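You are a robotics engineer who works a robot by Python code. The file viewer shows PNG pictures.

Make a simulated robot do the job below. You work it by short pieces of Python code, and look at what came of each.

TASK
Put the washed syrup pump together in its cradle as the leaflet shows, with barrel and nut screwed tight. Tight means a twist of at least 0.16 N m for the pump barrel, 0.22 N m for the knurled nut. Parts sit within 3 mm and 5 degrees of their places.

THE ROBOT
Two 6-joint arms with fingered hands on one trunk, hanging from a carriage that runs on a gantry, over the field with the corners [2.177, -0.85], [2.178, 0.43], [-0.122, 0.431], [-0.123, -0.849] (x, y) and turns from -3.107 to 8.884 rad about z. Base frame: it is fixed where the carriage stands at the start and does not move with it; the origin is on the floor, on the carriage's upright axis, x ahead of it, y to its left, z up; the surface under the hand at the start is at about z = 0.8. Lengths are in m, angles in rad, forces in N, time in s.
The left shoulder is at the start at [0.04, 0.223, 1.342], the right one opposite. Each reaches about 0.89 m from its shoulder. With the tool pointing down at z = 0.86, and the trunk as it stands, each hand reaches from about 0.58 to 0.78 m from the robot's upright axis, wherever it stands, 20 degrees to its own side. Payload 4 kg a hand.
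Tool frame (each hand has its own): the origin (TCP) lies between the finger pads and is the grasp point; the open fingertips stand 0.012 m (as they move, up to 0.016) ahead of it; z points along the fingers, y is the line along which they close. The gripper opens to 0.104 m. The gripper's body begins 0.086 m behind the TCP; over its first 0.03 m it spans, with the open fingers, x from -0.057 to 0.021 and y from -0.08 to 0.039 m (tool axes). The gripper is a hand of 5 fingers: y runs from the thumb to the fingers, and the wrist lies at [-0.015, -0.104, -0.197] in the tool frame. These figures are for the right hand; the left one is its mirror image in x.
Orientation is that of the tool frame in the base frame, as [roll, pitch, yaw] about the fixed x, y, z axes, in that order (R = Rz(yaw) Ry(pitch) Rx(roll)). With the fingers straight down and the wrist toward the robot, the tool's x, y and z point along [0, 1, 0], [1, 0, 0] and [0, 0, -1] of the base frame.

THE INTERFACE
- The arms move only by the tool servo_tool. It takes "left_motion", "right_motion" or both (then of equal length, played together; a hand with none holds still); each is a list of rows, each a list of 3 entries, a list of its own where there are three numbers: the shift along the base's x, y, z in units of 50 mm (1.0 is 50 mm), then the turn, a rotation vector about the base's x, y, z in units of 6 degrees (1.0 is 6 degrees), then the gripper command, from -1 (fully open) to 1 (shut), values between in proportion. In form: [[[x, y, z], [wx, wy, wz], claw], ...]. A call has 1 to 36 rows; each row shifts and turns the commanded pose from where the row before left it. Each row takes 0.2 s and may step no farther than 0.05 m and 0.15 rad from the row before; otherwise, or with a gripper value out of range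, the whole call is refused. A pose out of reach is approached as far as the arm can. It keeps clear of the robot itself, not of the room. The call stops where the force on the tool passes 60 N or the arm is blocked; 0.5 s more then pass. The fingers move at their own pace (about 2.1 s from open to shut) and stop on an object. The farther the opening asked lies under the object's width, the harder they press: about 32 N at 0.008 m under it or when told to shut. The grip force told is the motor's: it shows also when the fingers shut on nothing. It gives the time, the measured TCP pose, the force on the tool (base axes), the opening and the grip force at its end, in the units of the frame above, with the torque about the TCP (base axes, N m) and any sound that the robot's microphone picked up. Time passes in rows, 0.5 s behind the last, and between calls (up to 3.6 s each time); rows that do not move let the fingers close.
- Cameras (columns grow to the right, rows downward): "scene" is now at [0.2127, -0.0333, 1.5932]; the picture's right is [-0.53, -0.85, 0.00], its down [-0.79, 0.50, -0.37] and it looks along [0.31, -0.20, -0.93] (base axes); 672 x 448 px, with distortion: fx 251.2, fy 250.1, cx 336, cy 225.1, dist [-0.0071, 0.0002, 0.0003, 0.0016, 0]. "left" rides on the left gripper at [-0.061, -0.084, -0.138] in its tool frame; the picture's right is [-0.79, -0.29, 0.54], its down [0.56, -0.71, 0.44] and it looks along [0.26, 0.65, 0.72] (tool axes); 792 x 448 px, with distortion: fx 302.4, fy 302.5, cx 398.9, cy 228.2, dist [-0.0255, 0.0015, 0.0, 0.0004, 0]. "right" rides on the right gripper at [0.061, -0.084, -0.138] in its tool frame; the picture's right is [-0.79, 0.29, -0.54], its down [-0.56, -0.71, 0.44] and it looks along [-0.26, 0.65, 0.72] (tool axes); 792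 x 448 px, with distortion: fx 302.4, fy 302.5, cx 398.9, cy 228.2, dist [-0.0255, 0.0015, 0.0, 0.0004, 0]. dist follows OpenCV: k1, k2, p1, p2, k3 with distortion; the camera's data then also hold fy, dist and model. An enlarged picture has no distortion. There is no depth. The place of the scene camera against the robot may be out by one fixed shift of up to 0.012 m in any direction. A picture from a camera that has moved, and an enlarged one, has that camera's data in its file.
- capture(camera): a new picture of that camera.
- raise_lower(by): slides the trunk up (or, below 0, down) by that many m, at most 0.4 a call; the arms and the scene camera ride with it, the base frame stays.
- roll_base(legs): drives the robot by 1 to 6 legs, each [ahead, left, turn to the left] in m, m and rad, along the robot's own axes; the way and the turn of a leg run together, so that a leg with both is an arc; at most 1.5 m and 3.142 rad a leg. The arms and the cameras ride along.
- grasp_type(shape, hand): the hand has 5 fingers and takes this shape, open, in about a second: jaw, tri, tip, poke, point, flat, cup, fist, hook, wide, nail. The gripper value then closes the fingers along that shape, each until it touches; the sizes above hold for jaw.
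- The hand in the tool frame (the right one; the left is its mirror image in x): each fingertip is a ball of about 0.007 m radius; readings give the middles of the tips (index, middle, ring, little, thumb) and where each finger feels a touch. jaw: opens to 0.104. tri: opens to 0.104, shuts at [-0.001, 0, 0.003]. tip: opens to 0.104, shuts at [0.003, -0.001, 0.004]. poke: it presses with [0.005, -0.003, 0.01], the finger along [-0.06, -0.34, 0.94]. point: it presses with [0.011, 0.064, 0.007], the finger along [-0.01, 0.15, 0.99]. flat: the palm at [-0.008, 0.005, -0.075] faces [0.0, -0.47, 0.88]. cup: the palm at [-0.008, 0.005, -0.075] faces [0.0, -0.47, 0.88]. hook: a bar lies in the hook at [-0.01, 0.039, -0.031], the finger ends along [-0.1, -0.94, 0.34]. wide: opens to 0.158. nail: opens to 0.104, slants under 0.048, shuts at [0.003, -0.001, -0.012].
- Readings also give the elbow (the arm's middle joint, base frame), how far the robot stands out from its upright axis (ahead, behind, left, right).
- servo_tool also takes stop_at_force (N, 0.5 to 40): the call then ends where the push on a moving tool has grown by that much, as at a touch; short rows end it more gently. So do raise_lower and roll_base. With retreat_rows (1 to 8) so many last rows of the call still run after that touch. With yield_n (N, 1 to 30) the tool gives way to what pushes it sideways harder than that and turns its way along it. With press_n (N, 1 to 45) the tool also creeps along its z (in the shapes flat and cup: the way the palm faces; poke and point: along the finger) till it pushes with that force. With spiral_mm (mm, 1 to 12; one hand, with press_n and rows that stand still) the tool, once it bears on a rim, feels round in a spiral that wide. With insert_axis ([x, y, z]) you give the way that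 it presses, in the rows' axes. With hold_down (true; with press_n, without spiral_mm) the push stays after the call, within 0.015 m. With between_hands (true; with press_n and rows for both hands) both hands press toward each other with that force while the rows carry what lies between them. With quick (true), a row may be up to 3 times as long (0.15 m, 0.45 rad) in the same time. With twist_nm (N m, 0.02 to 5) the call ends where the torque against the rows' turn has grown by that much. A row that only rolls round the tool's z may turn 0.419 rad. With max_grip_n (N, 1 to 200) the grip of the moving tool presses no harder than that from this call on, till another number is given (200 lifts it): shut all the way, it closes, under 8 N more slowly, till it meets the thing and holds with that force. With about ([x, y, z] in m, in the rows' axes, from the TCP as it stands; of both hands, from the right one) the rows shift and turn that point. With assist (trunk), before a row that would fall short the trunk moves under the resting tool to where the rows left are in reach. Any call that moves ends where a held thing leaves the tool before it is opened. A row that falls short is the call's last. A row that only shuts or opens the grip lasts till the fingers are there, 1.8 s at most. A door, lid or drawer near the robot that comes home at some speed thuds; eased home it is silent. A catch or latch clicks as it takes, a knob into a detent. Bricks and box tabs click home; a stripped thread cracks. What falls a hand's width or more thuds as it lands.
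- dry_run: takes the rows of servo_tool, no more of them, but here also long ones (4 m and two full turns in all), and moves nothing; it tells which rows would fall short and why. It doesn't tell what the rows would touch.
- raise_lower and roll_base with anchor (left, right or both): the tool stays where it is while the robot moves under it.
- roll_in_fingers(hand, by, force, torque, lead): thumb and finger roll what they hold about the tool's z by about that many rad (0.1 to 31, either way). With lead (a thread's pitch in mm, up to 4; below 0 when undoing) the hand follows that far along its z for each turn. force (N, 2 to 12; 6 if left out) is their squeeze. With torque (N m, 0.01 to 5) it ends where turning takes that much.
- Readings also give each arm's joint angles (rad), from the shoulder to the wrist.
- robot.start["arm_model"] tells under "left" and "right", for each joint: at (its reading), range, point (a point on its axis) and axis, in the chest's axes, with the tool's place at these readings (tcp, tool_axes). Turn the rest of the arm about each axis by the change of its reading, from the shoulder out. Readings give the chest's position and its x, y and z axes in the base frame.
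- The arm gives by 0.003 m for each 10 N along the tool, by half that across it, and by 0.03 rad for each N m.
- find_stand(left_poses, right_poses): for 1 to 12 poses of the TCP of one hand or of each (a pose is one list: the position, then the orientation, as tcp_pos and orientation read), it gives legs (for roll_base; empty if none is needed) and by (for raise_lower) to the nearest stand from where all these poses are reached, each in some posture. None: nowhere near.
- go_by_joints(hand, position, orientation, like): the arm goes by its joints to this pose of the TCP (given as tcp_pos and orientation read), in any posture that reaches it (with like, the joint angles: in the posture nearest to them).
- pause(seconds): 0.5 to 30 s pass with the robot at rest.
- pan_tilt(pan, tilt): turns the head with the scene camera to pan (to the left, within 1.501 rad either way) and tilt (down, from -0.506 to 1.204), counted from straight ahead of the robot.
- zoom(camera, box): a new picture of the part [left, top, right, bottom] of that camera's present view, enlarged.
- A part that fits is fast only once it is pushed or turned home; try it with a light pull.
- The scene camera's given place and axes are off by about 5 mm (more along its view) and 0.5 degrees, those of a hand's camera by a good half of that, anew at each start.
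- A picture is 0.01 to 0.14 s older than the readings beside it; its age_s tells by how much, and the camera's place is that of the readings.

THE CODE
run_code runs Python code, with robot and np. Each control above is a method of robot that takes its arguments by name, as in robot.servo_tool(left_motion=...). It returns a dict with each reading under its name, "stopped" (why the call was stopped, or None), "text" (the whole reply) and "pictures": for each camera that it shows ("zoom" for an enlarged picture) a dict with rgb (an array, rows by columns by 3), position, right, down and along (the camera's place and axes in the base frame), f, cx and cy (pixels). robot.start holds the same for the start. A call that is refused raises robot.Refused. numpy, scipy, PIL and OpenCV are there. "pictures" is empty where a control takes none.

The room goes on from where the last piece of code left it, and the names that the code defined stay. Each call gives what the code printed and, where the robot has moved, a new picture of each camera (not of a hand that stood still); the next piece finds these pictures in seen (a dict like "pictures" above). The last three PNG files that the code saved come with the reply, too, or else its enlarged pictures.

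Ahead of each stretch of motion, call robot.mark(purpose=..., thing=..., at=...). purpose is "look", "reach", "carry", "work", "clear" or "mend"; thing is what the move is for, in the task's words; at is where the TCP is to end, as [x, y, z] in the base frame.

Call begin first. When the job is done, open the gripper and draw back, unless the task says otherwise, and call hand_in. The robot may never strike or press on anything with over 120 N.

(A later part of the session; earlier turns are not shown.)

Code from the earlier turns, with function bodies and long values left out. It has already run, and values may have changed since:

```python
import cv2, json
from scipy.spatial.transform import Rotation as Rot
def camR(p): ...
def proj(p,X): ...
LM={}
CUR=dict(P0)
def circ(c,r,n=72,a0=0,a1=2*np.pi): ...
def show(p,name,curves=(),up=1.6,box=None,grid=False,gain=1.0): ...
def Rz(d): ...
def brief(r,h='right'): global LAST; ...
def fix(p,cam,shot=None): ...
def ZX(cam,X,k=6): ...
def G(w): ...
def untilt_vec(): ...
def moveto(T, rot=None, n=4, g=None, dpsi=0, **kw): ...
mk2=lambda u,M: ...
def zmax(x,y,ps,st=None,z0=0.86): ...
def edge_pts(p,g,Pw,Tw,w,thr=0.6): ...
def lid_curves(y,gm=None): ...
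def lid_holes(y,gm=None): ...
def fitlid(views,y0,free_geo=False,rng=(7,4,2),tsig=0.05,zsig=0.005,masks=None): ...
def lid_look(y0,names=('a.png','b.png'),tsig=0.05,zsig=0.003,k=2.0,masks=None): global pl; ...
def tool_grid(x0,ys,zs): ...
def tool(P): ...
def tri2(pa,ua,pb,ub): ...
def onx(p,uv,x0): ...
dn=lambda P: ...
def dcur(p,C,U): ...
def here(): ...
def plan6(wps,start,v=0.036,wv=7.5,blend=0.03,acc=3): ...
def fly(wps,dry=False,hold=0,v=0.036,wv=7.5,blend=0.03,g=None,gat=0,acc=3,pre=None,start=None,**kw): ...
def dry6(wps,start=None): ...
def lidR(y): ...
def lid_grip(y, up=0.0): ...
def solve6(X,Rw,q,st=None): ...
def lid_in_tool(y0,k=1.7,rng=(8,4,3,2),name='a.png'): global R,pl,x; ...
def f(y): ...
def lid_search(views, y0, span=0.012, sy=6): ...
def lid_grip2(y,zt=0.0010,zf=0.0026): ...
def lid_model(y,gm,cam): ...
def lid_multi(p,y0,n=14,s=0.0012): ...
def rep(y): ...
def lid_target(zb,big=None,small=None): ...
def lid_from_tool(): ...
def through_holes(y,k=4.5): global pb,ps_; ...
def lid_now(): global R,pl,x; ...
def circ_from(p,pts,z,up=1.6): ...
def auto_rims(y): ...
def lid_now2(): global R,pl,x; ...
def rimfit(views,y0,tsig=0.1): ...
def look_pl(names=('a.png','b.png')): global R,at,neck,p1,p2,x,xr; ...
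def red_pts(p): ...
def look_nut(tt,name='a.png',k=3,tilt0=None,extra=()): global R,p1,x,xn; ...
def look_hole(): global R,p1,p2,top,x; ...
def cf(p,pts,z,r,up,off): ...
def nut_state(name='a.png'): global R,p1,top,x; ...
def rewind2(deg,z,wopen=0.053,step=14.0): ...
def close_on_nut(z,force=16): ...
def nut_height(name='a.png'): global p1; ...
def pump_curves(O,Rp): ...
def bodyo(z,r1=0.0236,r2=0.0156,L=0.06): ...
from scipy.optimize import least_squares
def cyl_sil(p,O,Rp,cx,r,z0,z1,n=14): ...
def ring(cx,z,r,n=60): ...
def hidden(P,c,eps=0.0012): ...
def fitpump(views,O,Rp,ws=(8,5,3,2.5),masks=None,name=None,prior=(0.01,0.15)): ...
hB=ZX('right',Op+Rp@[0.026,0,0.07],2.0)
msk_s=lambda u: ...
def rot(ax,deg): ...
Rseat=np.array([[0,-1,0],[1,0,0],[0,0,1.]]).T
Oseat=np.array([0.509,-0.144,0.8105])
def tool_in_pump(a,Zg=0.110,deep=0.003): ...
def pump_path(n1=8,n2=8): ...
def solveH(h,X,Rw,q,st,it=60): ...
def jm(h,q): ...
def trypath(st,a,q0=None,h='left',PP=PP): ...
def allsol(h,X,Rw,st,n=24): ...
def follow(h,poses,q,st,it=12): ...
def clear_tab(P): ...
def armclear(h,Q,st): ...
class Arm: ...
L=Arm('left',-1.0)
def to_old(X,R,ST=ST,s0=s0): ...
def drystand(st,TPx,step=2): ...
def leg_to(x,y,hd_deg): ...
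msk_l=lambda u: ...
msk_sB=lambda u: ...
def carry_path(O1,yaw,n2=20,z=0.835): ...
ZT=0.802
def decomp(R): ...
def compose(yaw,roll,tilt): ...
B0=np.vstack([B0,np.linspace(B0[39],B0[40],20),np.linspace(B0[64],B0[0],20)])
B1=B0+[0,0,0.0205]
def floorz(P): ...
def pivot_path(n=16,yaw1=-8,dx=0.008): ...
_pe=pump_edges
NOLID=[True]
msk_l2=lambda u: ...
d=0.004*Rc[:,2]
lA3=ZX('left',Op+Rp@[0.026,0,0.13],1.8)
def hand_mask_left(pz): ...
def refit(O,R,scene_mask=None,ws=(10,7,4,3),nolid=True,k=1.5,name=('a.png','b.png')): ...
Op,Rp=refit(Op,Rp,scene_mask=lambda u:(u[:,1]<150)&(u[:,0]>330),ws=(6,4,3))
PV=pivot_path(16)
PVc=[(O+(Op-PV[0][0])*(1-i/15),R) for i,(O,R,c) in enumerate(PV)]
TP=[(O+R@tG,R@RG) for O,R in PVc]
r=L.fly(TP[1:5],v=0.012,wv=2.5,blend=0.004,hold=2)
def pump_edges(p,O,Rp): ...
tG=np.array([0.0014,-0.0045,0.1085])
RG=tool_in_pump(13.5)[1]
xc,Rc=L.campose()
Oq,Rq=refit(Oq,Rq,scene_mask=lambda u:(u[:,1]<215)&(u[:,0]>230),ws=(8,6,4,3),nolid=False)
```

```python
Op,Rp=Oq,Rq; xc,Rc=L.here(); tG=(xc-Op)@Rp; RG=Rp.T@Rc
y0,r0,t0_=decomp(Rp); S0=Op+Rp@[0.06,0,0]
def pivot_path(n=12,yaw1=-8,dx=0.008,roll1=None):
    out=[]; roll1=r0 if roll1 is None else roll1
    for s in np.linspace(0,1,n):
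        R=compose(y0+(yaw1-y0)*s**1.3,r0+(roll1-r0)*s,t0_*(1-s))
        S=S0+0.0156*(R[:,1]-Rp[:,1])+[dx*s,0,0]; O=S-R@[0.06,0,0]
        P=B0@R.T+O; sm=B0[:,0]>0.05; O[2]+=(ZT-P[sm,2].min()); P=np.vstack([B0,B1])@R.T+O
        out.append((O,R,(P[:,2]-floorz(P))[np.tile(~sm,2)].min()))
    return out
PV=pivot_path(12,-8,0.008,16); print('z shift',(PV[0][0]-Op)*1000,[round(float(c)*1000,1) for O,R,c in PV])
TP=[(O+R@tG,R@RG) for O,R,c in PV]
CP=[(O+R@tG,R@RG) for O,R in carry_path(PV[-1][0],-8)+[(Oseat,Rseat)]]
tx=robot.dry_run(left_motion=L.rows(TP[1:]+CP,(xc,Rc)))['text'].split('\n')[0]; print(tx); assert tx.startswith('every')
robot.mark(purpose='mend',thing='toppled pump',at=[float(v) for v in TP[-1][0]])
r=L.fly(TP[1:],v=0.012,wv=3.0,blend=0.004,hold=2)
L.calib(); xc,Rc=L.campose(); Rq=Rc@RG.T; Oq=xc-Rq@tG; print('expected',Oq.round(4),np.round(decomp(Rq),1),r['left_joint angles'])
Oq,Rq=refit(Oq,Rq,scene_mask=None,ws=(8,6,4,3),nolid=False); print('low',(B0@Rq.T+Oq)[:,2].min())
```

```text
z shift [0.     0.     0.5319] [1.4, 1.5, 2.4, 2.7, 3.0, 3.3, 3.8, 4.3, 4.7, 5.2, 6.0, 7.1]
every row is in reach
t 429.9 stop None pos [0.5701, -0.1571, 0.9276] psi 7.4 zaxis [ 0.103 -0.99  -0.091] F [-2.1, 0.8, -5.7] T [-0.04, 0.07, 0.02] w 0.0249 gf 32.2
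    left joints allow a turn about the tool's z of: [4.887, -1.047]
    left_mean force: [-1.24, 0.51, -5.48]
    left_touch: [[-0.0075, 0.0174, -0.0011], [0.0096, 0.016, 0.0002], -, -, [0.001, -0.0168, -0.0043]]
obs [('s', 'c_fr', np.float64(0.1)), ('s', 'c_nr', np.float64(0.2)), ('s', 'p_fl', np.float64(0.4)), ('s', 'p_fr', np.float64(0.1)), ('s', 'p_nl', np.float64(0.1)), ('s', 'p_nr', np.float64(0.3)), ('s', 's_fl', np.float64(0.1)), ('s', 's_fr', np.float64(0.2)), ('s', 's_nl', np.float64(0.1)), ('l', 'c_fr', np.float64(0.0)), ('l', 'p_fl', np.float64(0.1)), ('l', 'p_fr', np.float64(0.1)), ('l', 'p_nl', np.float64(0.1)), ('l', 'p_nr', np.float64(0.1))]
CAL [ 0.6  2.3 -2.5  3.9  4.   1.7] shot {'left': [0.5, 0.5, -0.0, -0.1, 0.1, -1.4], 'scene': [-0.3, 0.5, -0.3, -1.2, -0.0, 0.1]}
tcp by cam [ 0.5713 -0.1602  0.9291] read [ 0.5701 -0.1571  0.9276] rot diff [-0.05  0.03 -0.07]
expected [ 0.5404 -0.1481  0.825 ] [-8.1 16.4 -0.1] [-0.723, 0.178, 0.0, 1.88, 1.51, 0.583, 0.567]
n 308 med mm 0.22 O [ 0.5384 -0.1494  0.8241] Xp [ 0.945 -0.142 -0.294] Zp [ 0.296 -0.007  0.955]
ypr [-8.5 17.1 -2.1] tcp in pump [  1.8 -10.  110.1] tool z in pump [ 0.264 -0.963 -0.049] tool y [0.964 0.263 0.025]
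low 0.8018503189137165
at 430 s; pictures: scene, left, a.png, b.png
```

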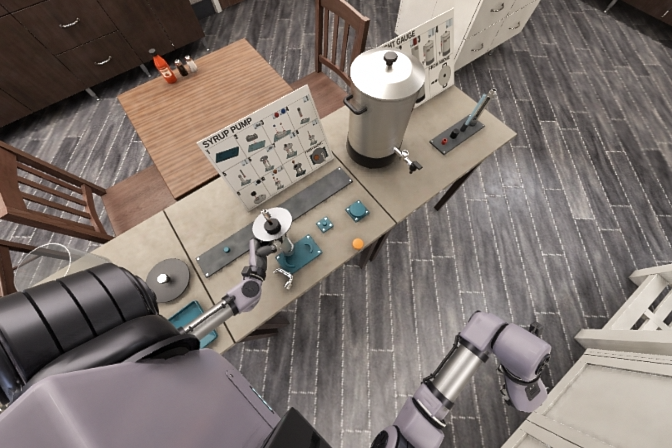

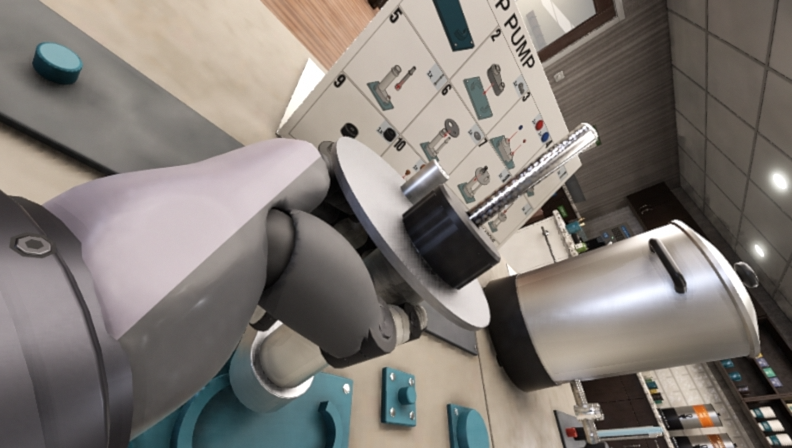

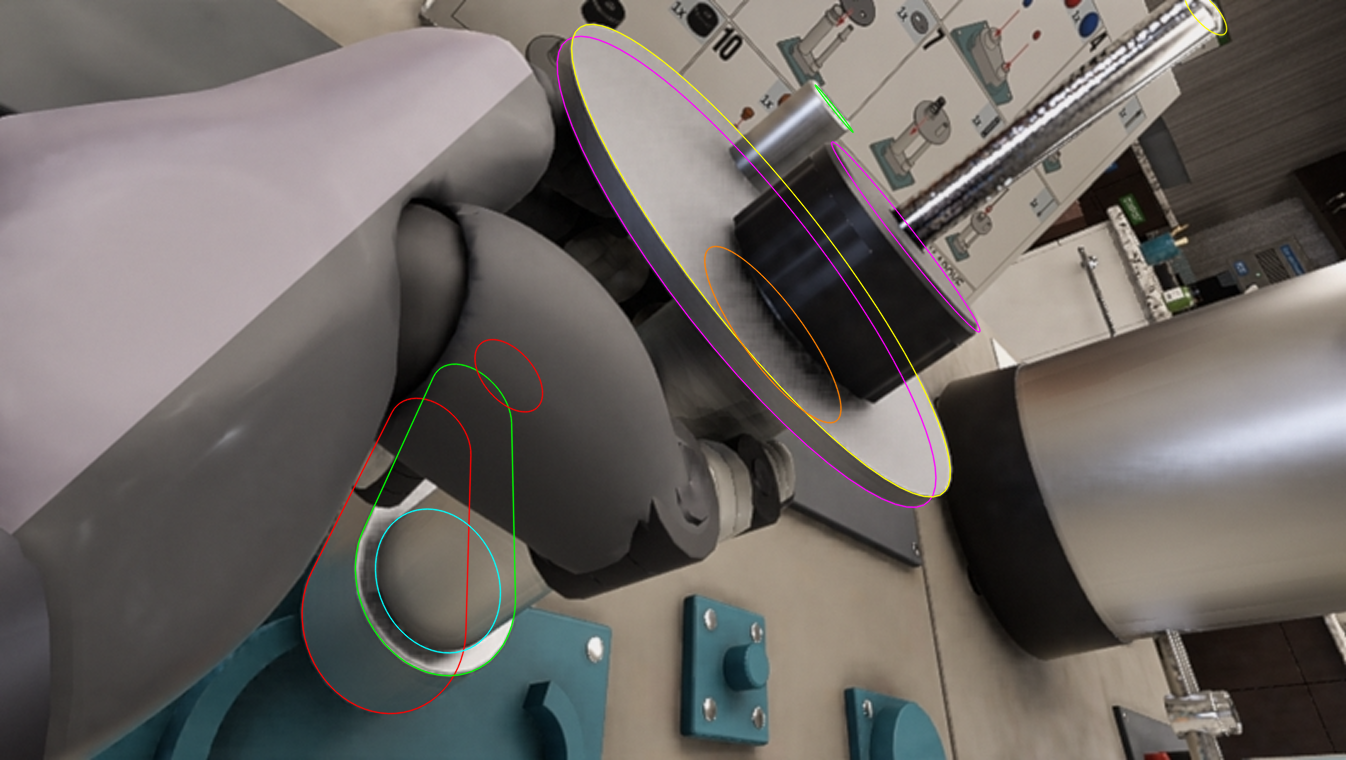

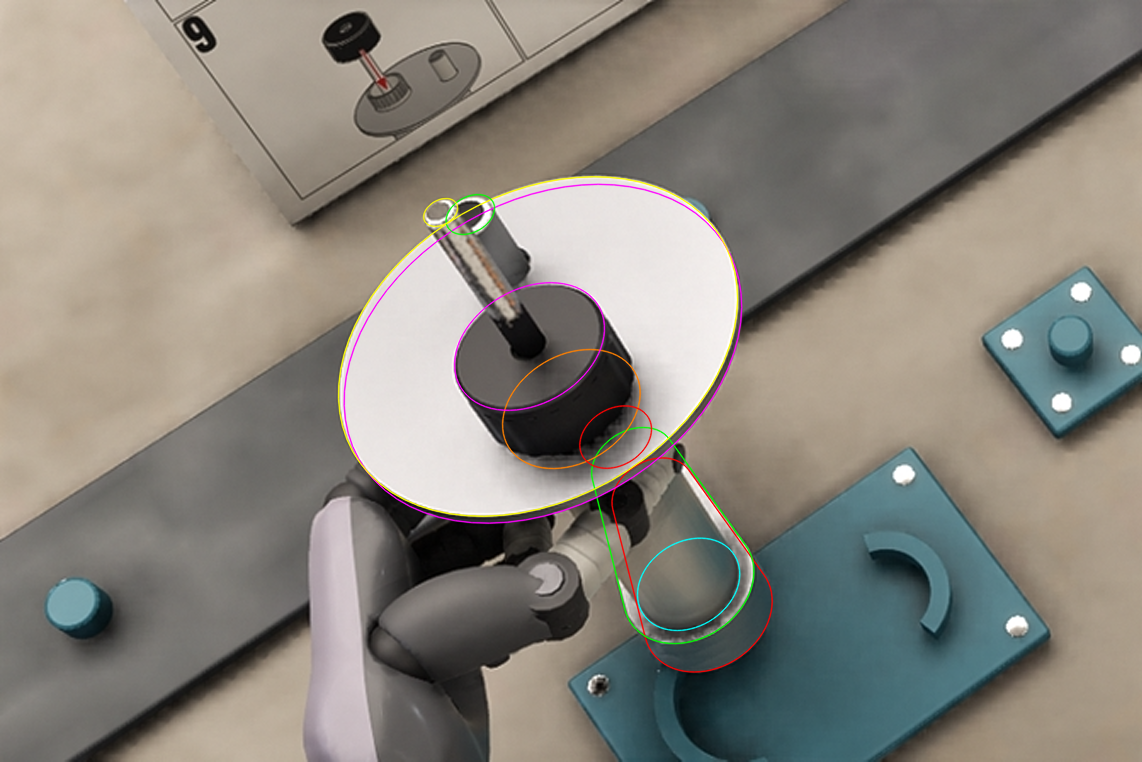

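```python
Op,Rp=Oq,Rq; xc,Rc=L.here(); tG=(xc-Op)@Rp; RG=Rp.T@Rc
W=[(Op+[0.002,0,0.004],compose(-10,11,-1)),(np.array([0.545,-0.149,0.832]),compose(-18,0,0))]
TP=[(O+R@tG,R@RG) for O,R in W]
robot.mark(purpose='mend',thing='pump, back to its cradle',at=[float(v) for v in Oseat+Rseat@tG])
r=L.fly(TP,v=0.008,wv=2.5,blend=0.01,hold=3)
L.calib(); xc,Rc=L.campose(); Rq=Rc@RG.T; Oq=xc-Rq@tG; print('expected',Oq.round(4),np.round(decomp(Rq),1),r['left_joint angles'])
Oq,Rq=refit(Oq,Rq,scene_mask=None,ws=(14,10,6,4,3),nolid=False); print('low',(B0@Rq.T+Oq)[:,2].min())
```

```text
t 432.8 stop None pos [0.5439, -0.1563, 0.9404] psi -2.5 zaxis [-0.042 -0.998 -0.047] F [0.4, 0.7, -10.3] T [-0.09, 0.2, -0.01] w 0.0179 gf 24.8
    left joints allow a turn about the tool's z of: [4.887, -1.222]
    left_mean force: [-0.16, -0.13, -11.06]
    left_touch: [[-0.0103, 0.0206, -0.0133], [0.0103, 0.0132, -0.0014], [0.0272, 0.0073, -0.0334], -, [-0.0001, -0.0123, -0.006]]
obs [('s', 'c_fr', np.float64(0.3)), ('s', 'c_nr', np.float64(0.1)), ('s', 'p_fl', np.float64(0.2)), ('s', 'p_fr', np.float64(0.3)), ('s', 'p_nl', np.float64(0.1)), ('s', 'p_nr', np.float64(0.2)), ('s', 's_fl', np.float64(0.1)), ('s', 's_fr', np.float64(0.2)), ('s', 's_nl', np.float64(0.0)), ('l', 'c_fr', np.float64(0.0)), ('l', 'p_fl', np.float64(0.0)), ('l', 'p_nl', np.float64(0.1)), ('l', 'p_nr', np.float64(0.0))]
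CAL [ 0.7  2.4 -2.2  4.3  4.1  1.6] shot {'left': [0.4, -0.7, 0.4, 2.8, 0.9, -0.5], 'scene': [-0.2, 0.5, -0.3, -1.1, -0.1, -0.1]}
tcp by cam [ 0.5426 -0.1577  0.9407] read [ 0.5439 -0.1563  0.9404] rot diff [-0.17 -0.14 -0.14]
expected [ 0.5441 -0.1482  0.8306] [-17.9  -0.2  -0.3] [-0.695, 0.059, 0.0, 1.682, 0.721, 0.672, 0.979]
n 255 med mm 0.33 O [ 0.5422 -0.1396  0.8285] Xp [ 0.988 -0.151 -0.032] Zp [ 0.027 -0.036  0.999]
ypr [-8.7  1.8  1.8] tcp in pump [ -0.4 -14.2 112.7] tool z in pump [ 0.109 -0.994 -0.01 ] tool y [0.993 0.108 0.055]
low 0.8259282830811411
at 433 s; pictures: scene, left, a.png, b.png
```

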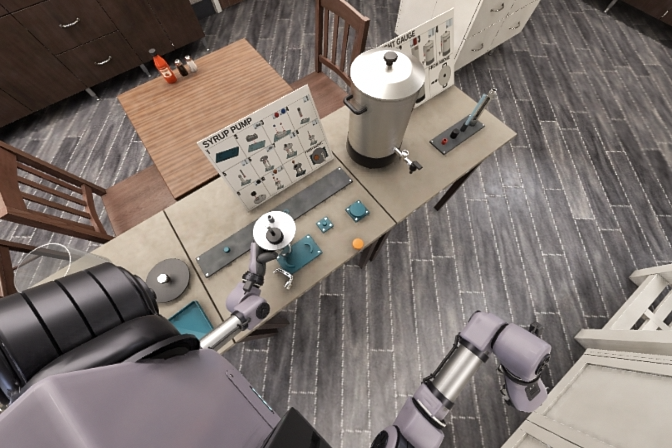

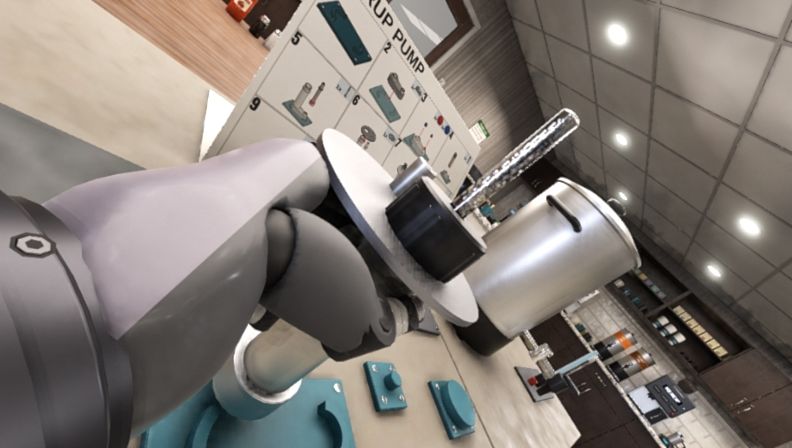

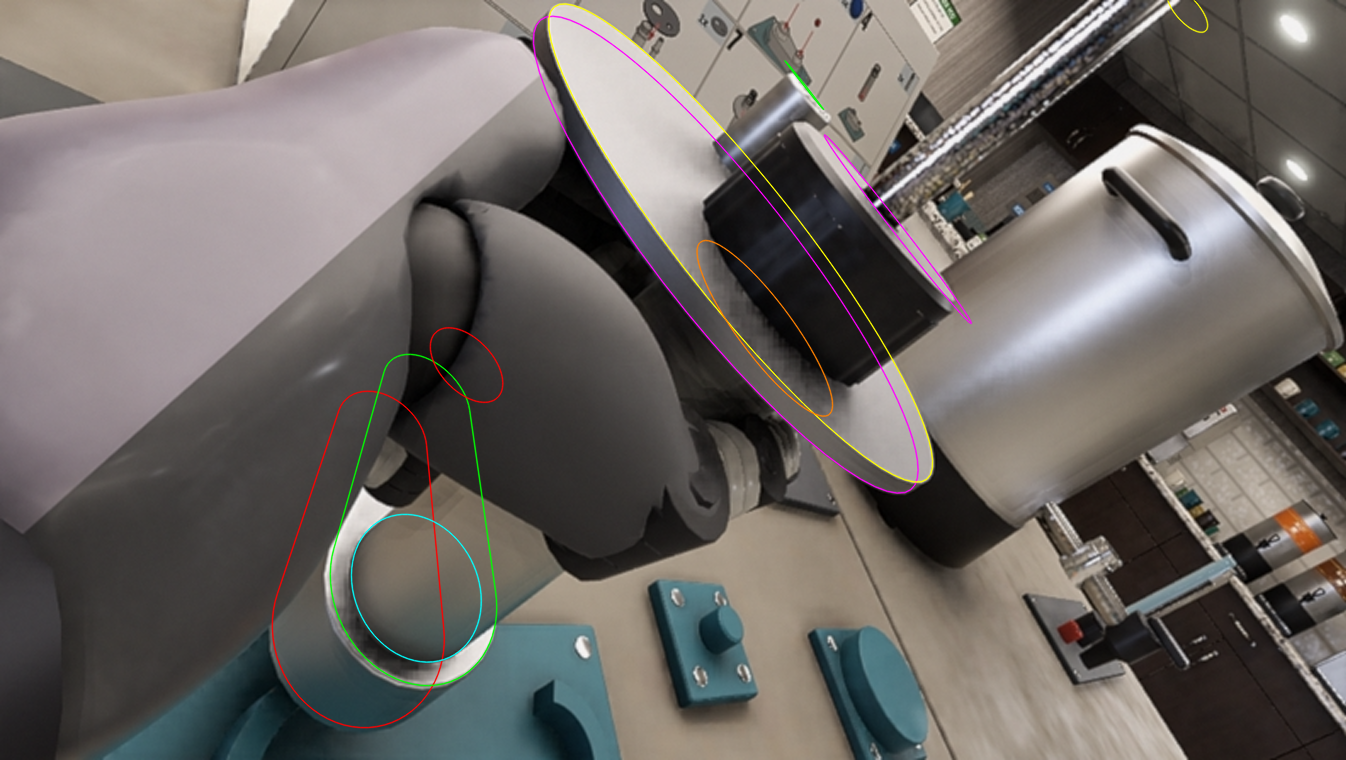

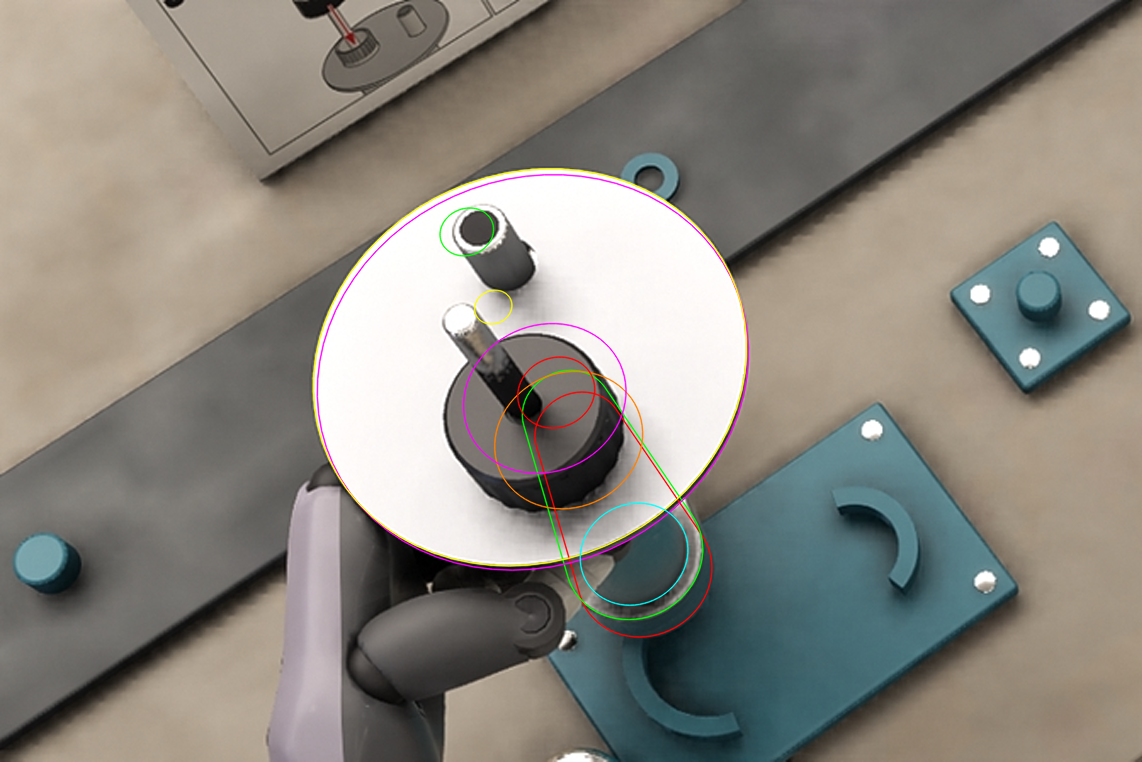

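```python
def pose_from_points(obs,O,R):
    # obs: list of (picture, uv, model point)
    def res(x):
        R2=Rot.from_rotvec(x[3:]).as_matrix()@R; O2=O+x[:3]
        return np.concatenate([(proj(p,O2+R2@np.array(m))-np.array(uv))*np.linalg.norm(O-p['position'])/p['f']*1000 for p,uv,m in obs]+[x[:3]*10,x[3:]*1])
    s=least_squares(res,np.zeros(6)); print('resid mm',res(s.x)[:-6].round(1)); return O+s.x[:3],Rot.from_rotvec(s.x[3:]).as_matrix()@R
Rq0=Rc@RG.T; Oq0=xc-Rq0@tG
s_=ZX('scene',Oq0+Rq0@[0.026,0,0.11],6); lf=fix(CUR['left'],'left'); l_=ZX('left',Oq0+Rq0@[0.01,0,0.10],1.5)
u=lambda a,b:((a+.5)/1.7-.5,(b+.5)/1.7-.5)
Oq,Rq=pose_from_points([(s_,u(461,320),[0,0,0.229]),(s_,u(479,229),[0.06,0,0.166]),(s_,u(524,407),[0,0,0.164]),(lf,(570,117),[0,0,0.229]),(l_,u(810,95),[0.06,0,0.166]),(l_,u(876,207),[0,0,0.164]),(l_,u(412,588),[0,0,0.0205])],Oq,Rq)
Oq,Rq=refit(Oq,Rq,ws=(5,4,3),nolid=True); print('low',(B0@Rq.T+Oq)[:,2].min(),LAST['left_fingertips'])
```

```text
resid mm [-0.5 -0.4 -0.1 -0.1 -0.5 -0.1  0.6 -0.  -0.6  0.6 -0.   0.8  0.1 -0.3]
n 176 med mm 0.24 O [ 0.5416 -0.1403  0.8273] Xp [ 0.949 -0.312 -0.036] Zp [0.04  0.006 0.999]
ypr [-18.2   2.   -1.1] tcp in pump [  2.3 -18.3 113.2] tool z in pump [ 0.271 -0.961 -0.052] tool y [0.961 0.268 0.066]
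low 0.8245478042339972 [[-0.0069, 0.0142, 0.0032], [0.0094, 0.0136, 0.0032], [0.0268, -0.0054, -0.0648], [0.0433, -0.0067, -0.0707], [-0.0001, -0.0152, 0.0009]]
at 433 s; pictures: a.png, b.png
```

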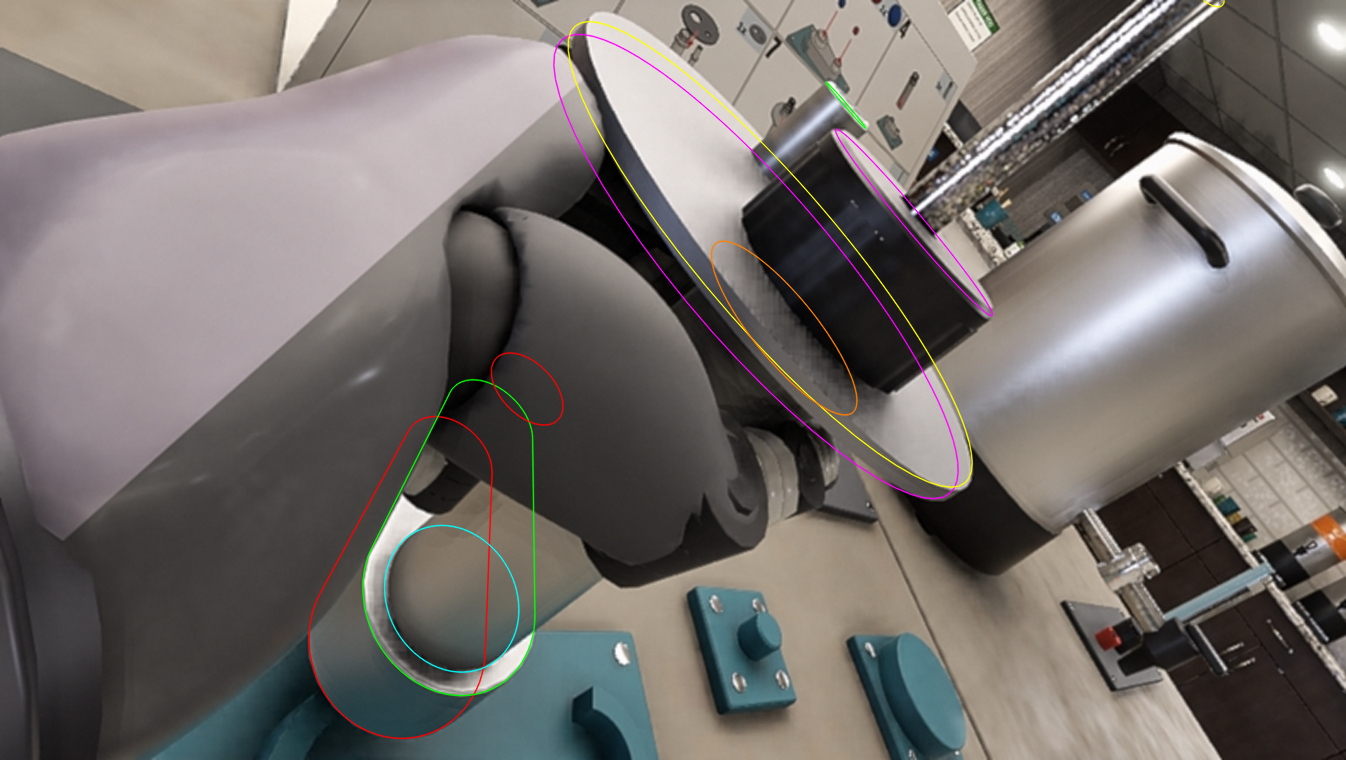

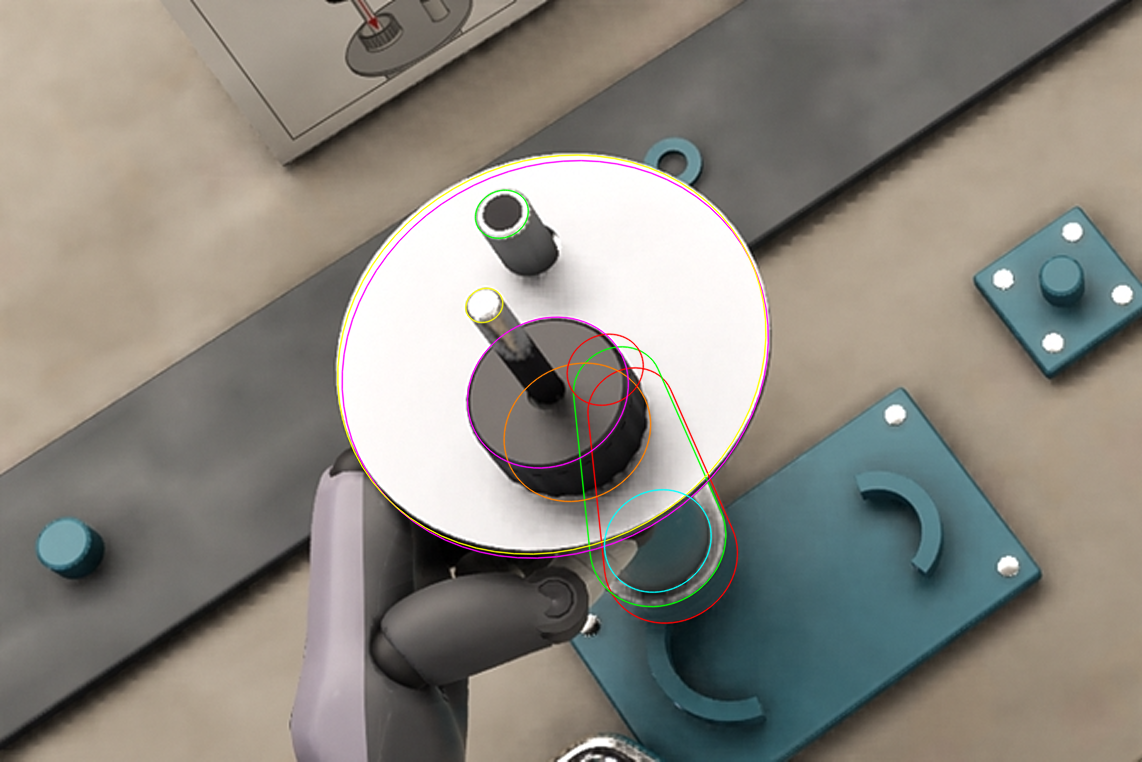

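```python
cf=(LM['c_fl']+LM['c_nl'])/2; cr=(LM['c_fr']+LM['c_nr'])/2; dv=cr-cf; yawC=np.degrees(np.arctan2(dv[1],dv[0])); ctr=(cf+cr)/2; print(ctr,yawC)
Rseat=Rz(yawC); Oseat=ctr-Rseat@[0.026,0,0]; Oseat[2]=0.8105; print(Oseat)
Op,Rp=Oq,Rq; xc,Rc=L.here(); tG=(xc-Op)@Rp; RG=Rp.T@Rc
W=[]
for s in np.linspace(0,1,9)[1:]:
    k=np.clip((s-0.15)/0.85,0,1); k=k*k*(3-2*k); O=Op*(1-k)+Oseat*k; O[2]=0.8273+0.006*min(1,s*4)-0.005*np.clip((s-0.8)/0.2,0,1)
    f=max(0,1-s*2); W.append((O,compose(-18.2+(yawC+18.2)*s,2.0*f,-1.1*f)))
TP=[(O+R@tG,R@RG) for O,R in W]
tx=robot.dry_run(left_motion=L.rows(TP+[(Oseat+Rseat@tG-[0,0,0.004],Rseat@RG)],(xc,Rc)))['text'].split('\n')[0]; print(tx); assert tx.startswith('every')
r=L.fly(TP,v=0.012,wv=3.5,blend=0.006,hold=2)
L.calib(); xc,Rc=L.campose(); Rq=Rc@RG.T; Oq=xc-Rq@tG; print('expected',Oq.round(4),np.round(decomp(Rq),1),r['left_joint angles'])
Oq,Rq=refit(Oq,Rq,ws=(8,6,4,3),nolid=True); print('low',(B0@Rq.T+Oq)[:,2].min())
```

```text
[ 0.5079 -0.1698  0.8099] -90.01684387417346
[ 0.508  -0.1438  0.8105]
every row is in reach
t 438.1 stop None pos [0.4896, -0.1448, 0.9413] psi -74.3 zaxis [-0.96  -0.273 -0.062] F [0.6, -0.1, -11.0] T [0.17, 0.16, -0.02] w 0.0179 gf 23.5
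    left joints allow a turn about the tool's z of: [0.698, -0.698]
    left_mean force: [-0.09, -0.06, -10.98]
    left_touch: [[-0.0097, 0.0213, -0.015], [0.0093, 0.0118, -0.0031], [0.0269, 0.0053, -0.0331], -, [0.0013, -0.0138, -0.0074]]
obs [('s', 'c_nr', np.float64(0.1)), ('s', 'p_fl', np.float64(0.3)), ('s', 'p_fr', np.float64(0.2)), ('s', 'p_nl', np.float64(0.1)), ('s', 'p_nr', np.float64(0.3)), ('s', 's_fl', np.float64(0.1)), ('s', 's_fr', np.float64(0.2))]
CAL [ 0.7  2.4 -2.2  4.3  4.1  1.5] shot {'scene': [-0.2, 0.5, -0.1, -1.2, -0.1, 0.0]}
tcp by cam [ 0.4893 -0.1456  0.9417] read [ 0.4896 -0.1448  0.9413] rot diff [-0.04  0.07 -0.04]
expected [ 0.5082 -0.1427  0.8286] [-90.    0.3   0.3] [-0.407, 0.449, 0.0, 1.026, -0.635, 1.34, 2.152]
n 138 med mm 0.21 O [ 0.5088 -0.1423  0.8288] Xp [ 0.004 -1.    -0.   ] Zp [-0.007 -0.     1.   ]
ypr [-89.8   0.    0.4] tcp in pump [  3.2 -18.8 113. ] tool z in pump [ 0.269 -0.962 -0.053] tool y [0.962 0.266 0.06 ]
low 0.8285904393376754
at 438 s; pictures: scene, left, a.png, b.png
```

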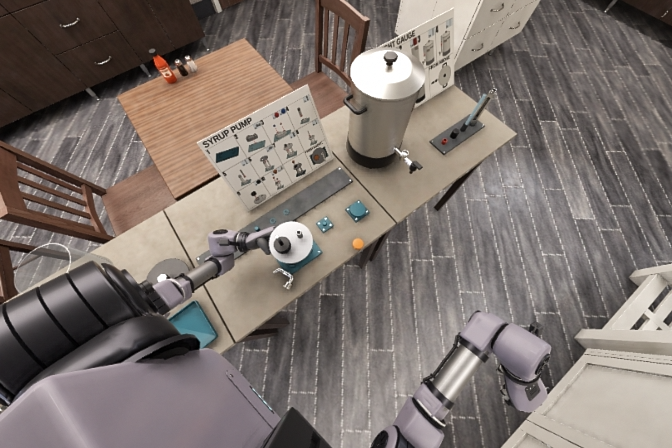

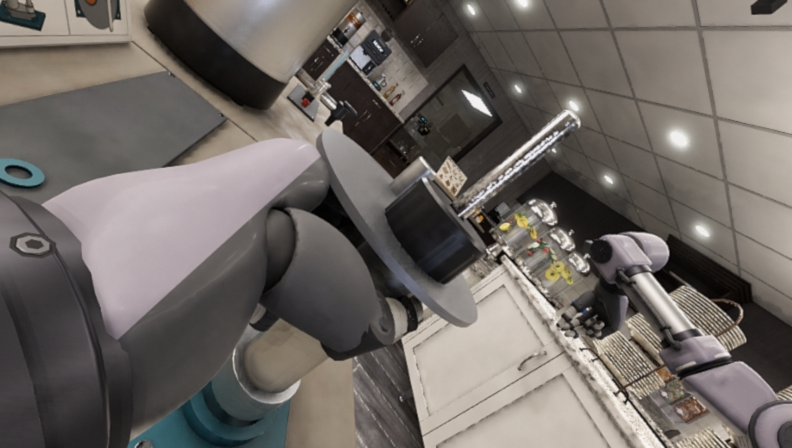

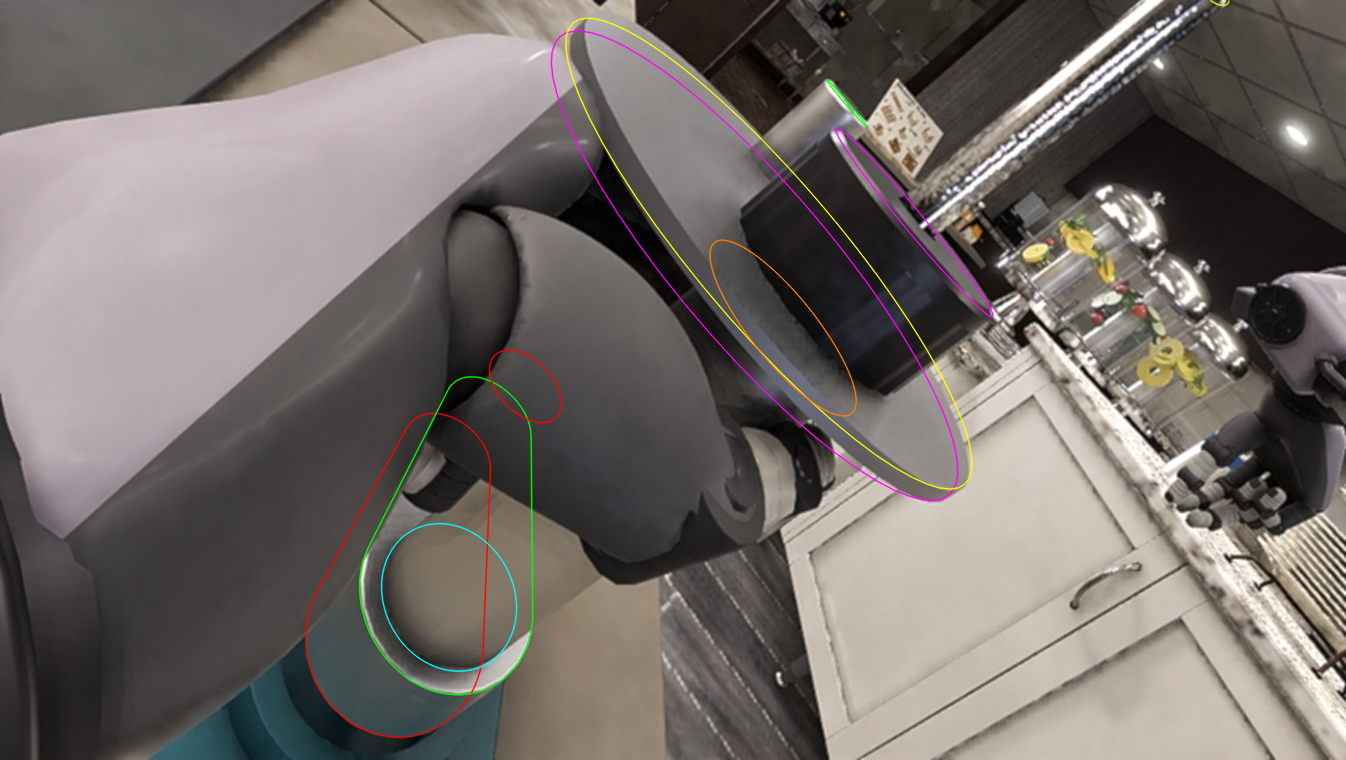

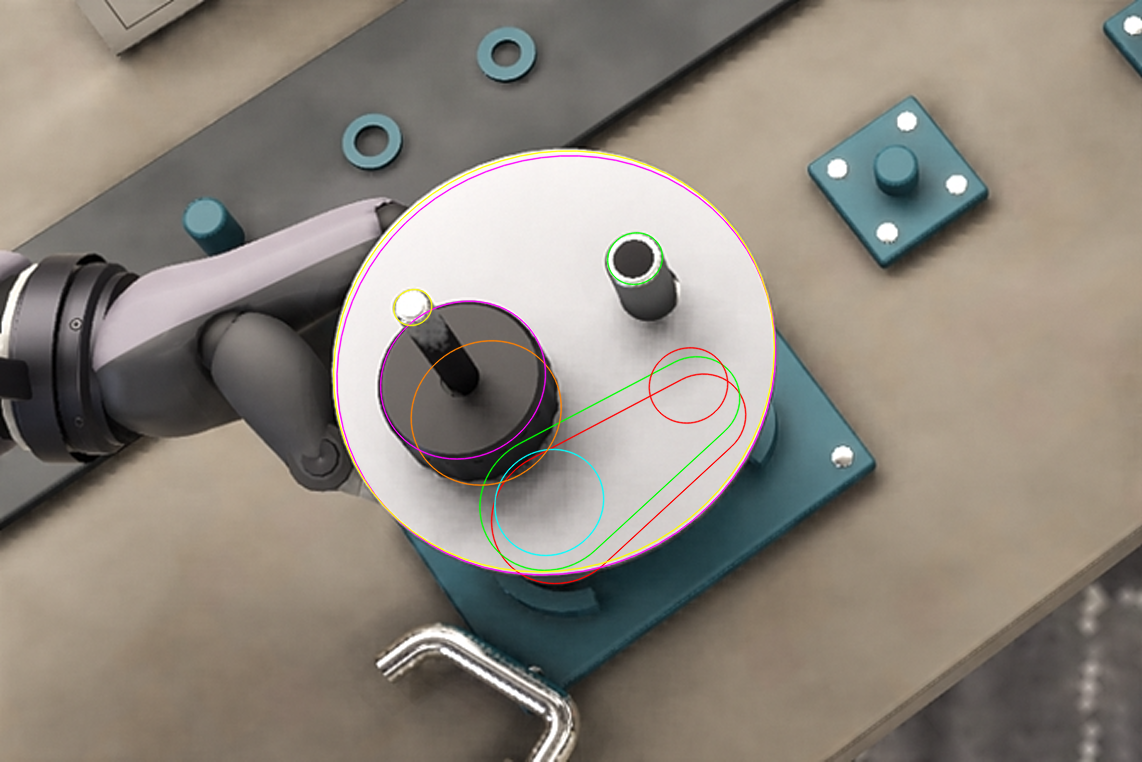

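```python
def arcs(z=0.8185,ri=(0.0246,0.0166),w=0.005):
    C=[]
    for cx,r_,a0 in((0,ri[0],np.pi),(0.06,ri[1],0)):
        for rr in(r_,r_+w): C.append(circ([cx,0,z-0.8105],rr,40,a0-1.2,a0+1.2)@Rseat.T+Oseat)
    return C
z1=ZX('left',Oseat+[0.005,0.012,0.01],3.5); z2=ZX('scene',Oseat+[-0.01,-0.02,0.01],10)
show(z1,'a.png',arcs()+[bodyo(0)@Rq.T+Oq,bodyo(0.0205)@Rq.T+Oq],up=1.7,gain=1.5); show(z2,'b.png',arcs()+[bodyo(0)@Rq.T+Oq],up=1.7,gain=1.5)
show(hB,'c.png',arcs(),up=1.7)
```

```text
at 438 s; pictures: a.png, b.png, c.png
```

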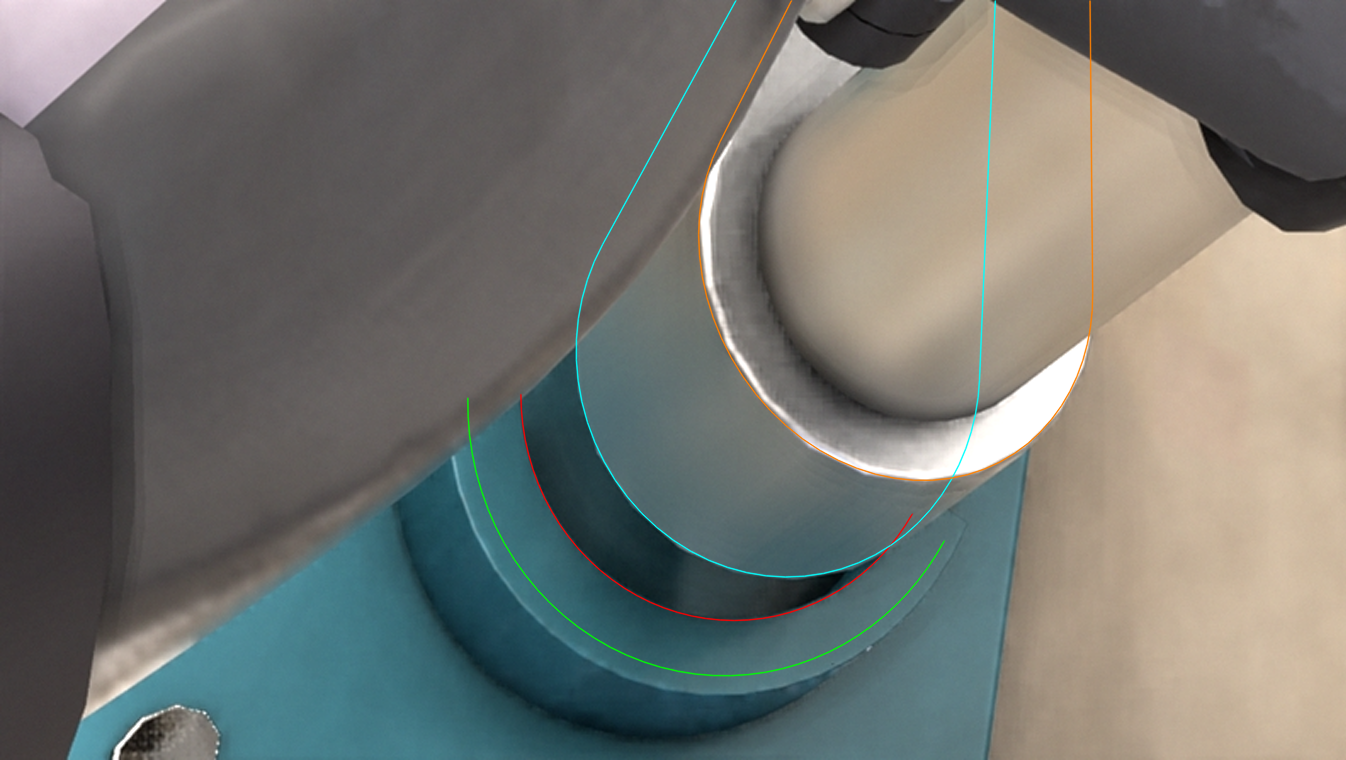

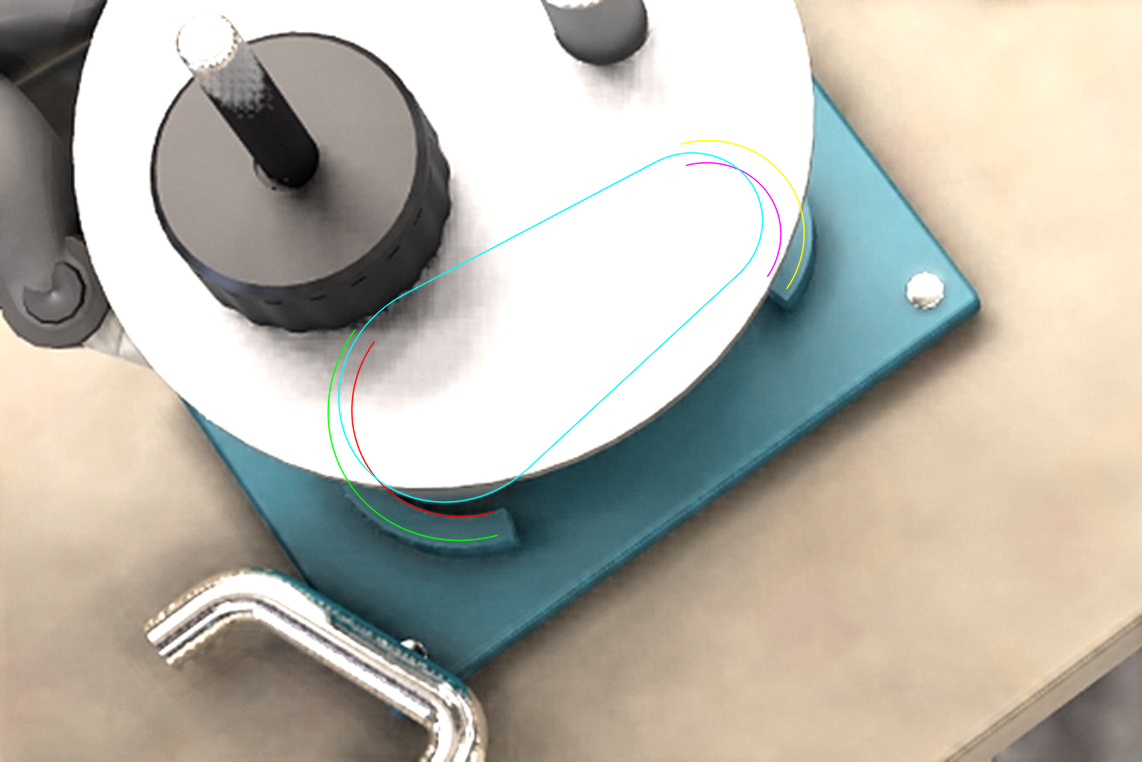

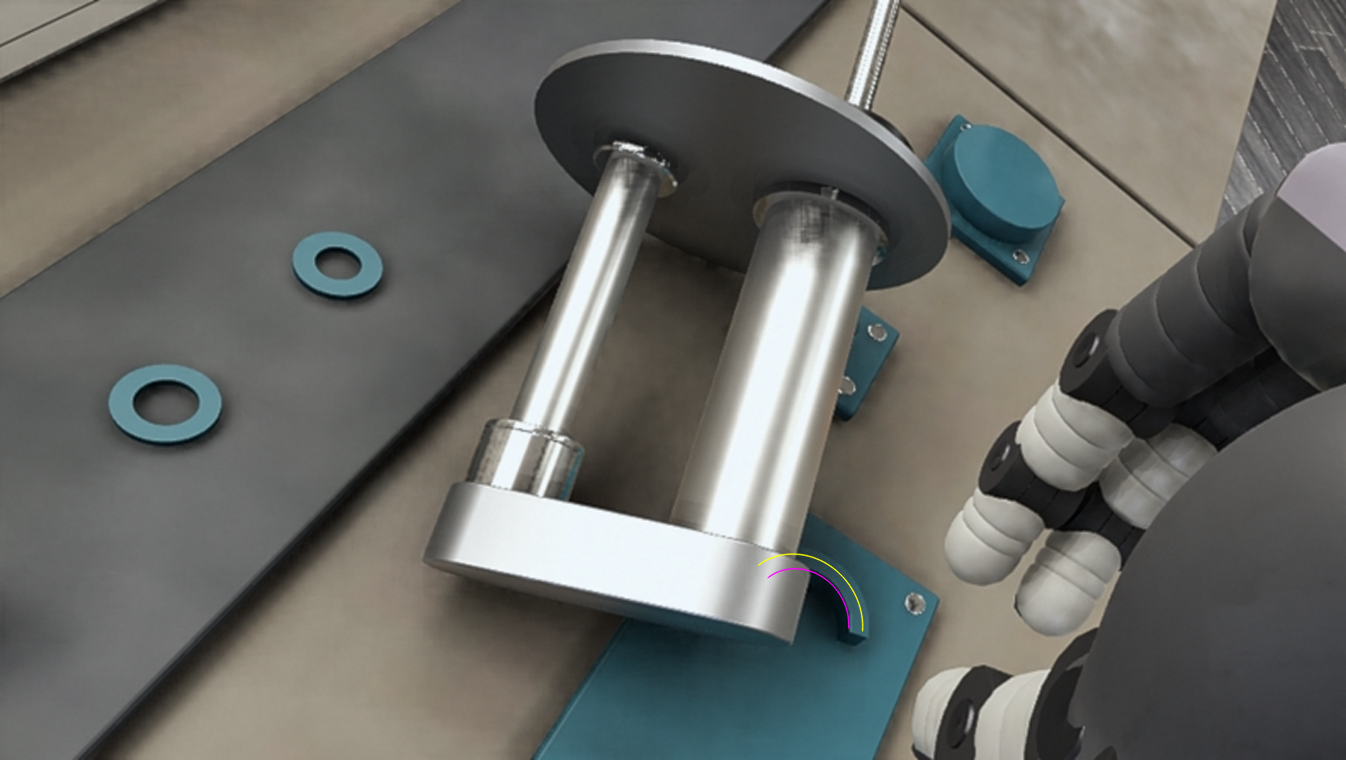

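```python
Op,Rp=Oq,Rq; xc,Rc=L.campose(); tG=(xc-Op)@Rp; RG=Rp.T@Rc
W=[(Oseat+[0,0,0.013],Rseat),(Oseat+[0,0,-0.003],Rseat)]
TP=[(O+R@tG,R@RG) for O,R in W]
robot.mark(purpose='mend',thing='pump, back to its cradle',at=[float(v) for v in Oseat+Rseat@tG])
r=L.fly(TP,v=0.003,wv=1.0,blend=0.002,acc=2,hold=2,start=(xc,Rc),stop_at_force=6)
L.calib(); xc,Rc=L.campose(); Rq=Rc@RG.T; Oq=xc-Rq@tG; print('expected',Oq.round(4),np.round(decomp(Rq),1))
Oq,Rq=refit(Oq,Rq,ws=(8,6,4,3),nolid=True); print('low',(B0@Rq.T+Oq)[:,2].min())
z1=ZX('left',Oseat+[0.005,0.012,0.01],3.5); show(z1,'a.png',arcs()+[bodyo(0.0205)@Rseat.T+Oseat],up=1.7,gain=1.5)
```

```text
t 440.6 stop stopped in row 10 (left hand): the force on the tool changed by as much as was asked; the commanded pose now lies on the row's line, as far along as the tool got pos [0.4902, -0.1467, 0.9227] psi -74.8 zaxis [-0.962 -0.266 -0.058] F [0.6, -0.6, -8.7] T [0.17, 0.16, 0.01] w 0.0176 gf 24.5
    left joints allow a turn about the tool's z of: [0.524, -0.698] | stopped in row 10 (left hand): the force on the tool changed by as much as was asked; the commanded pose now lies on the row's line, as far along as the tool got
    left_touch: [[-0.0104, 0.02, -0.0135], [0.0099, 0.0125, -0.0019], [0.0269, 0.0066, -0.0341], -, [0.0013, -0.0141, -0.0068]]
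obs [('s', 'c_nr', np.float64(0.2)), ('s', 'p_fl', np.float64(0.3)), ('s', 'p_fr', np.float64(0.2)), ('s', 'p_nl', np.float64(0.1)), ('s', 'p_nr', np.float64(0.3)), ('s', 's_fl', np.float64(0.1)), ('s', 's_fr', np.float64(0.1)), ('l', 'c_fl', np.float64(0.0))]
CAL [ 0.6  2.2 -2.   4.   4.4  1.5] shot {'left': [-0.1, -1.1, 0.5, 1.4, 0.3, 0.9], 'scene': [-0.2, 0.4, -0.2, -1.1, 0.0, -0.0]}
tcp by cam [ 0.4894 -0.1461  0.9226] read [ 0.4902 -0.1467  0.9227] rot diff [-0.14 -0.03  0.02]
expected [ 0.5089 -0.1438  0.8097] [-90.2  -0.4   0.4]
n 124 med mm 0.28 O [ 0.5095 -0.1426  0.8108] Xp [ 0.004 -1.    -0.007] Zp [-0.012 -0.007  1.   ]
ypr [-89.8   0.4   0.7] tcp in pump [  2.6 -18.8 112.1] tool z in pump [ 0.263 -0.964 -0.044] tool y [0.963 0.26  0.072]
low 0.8101454223995768
at 441 s; pictures: scene, left, b.png, a.png
```

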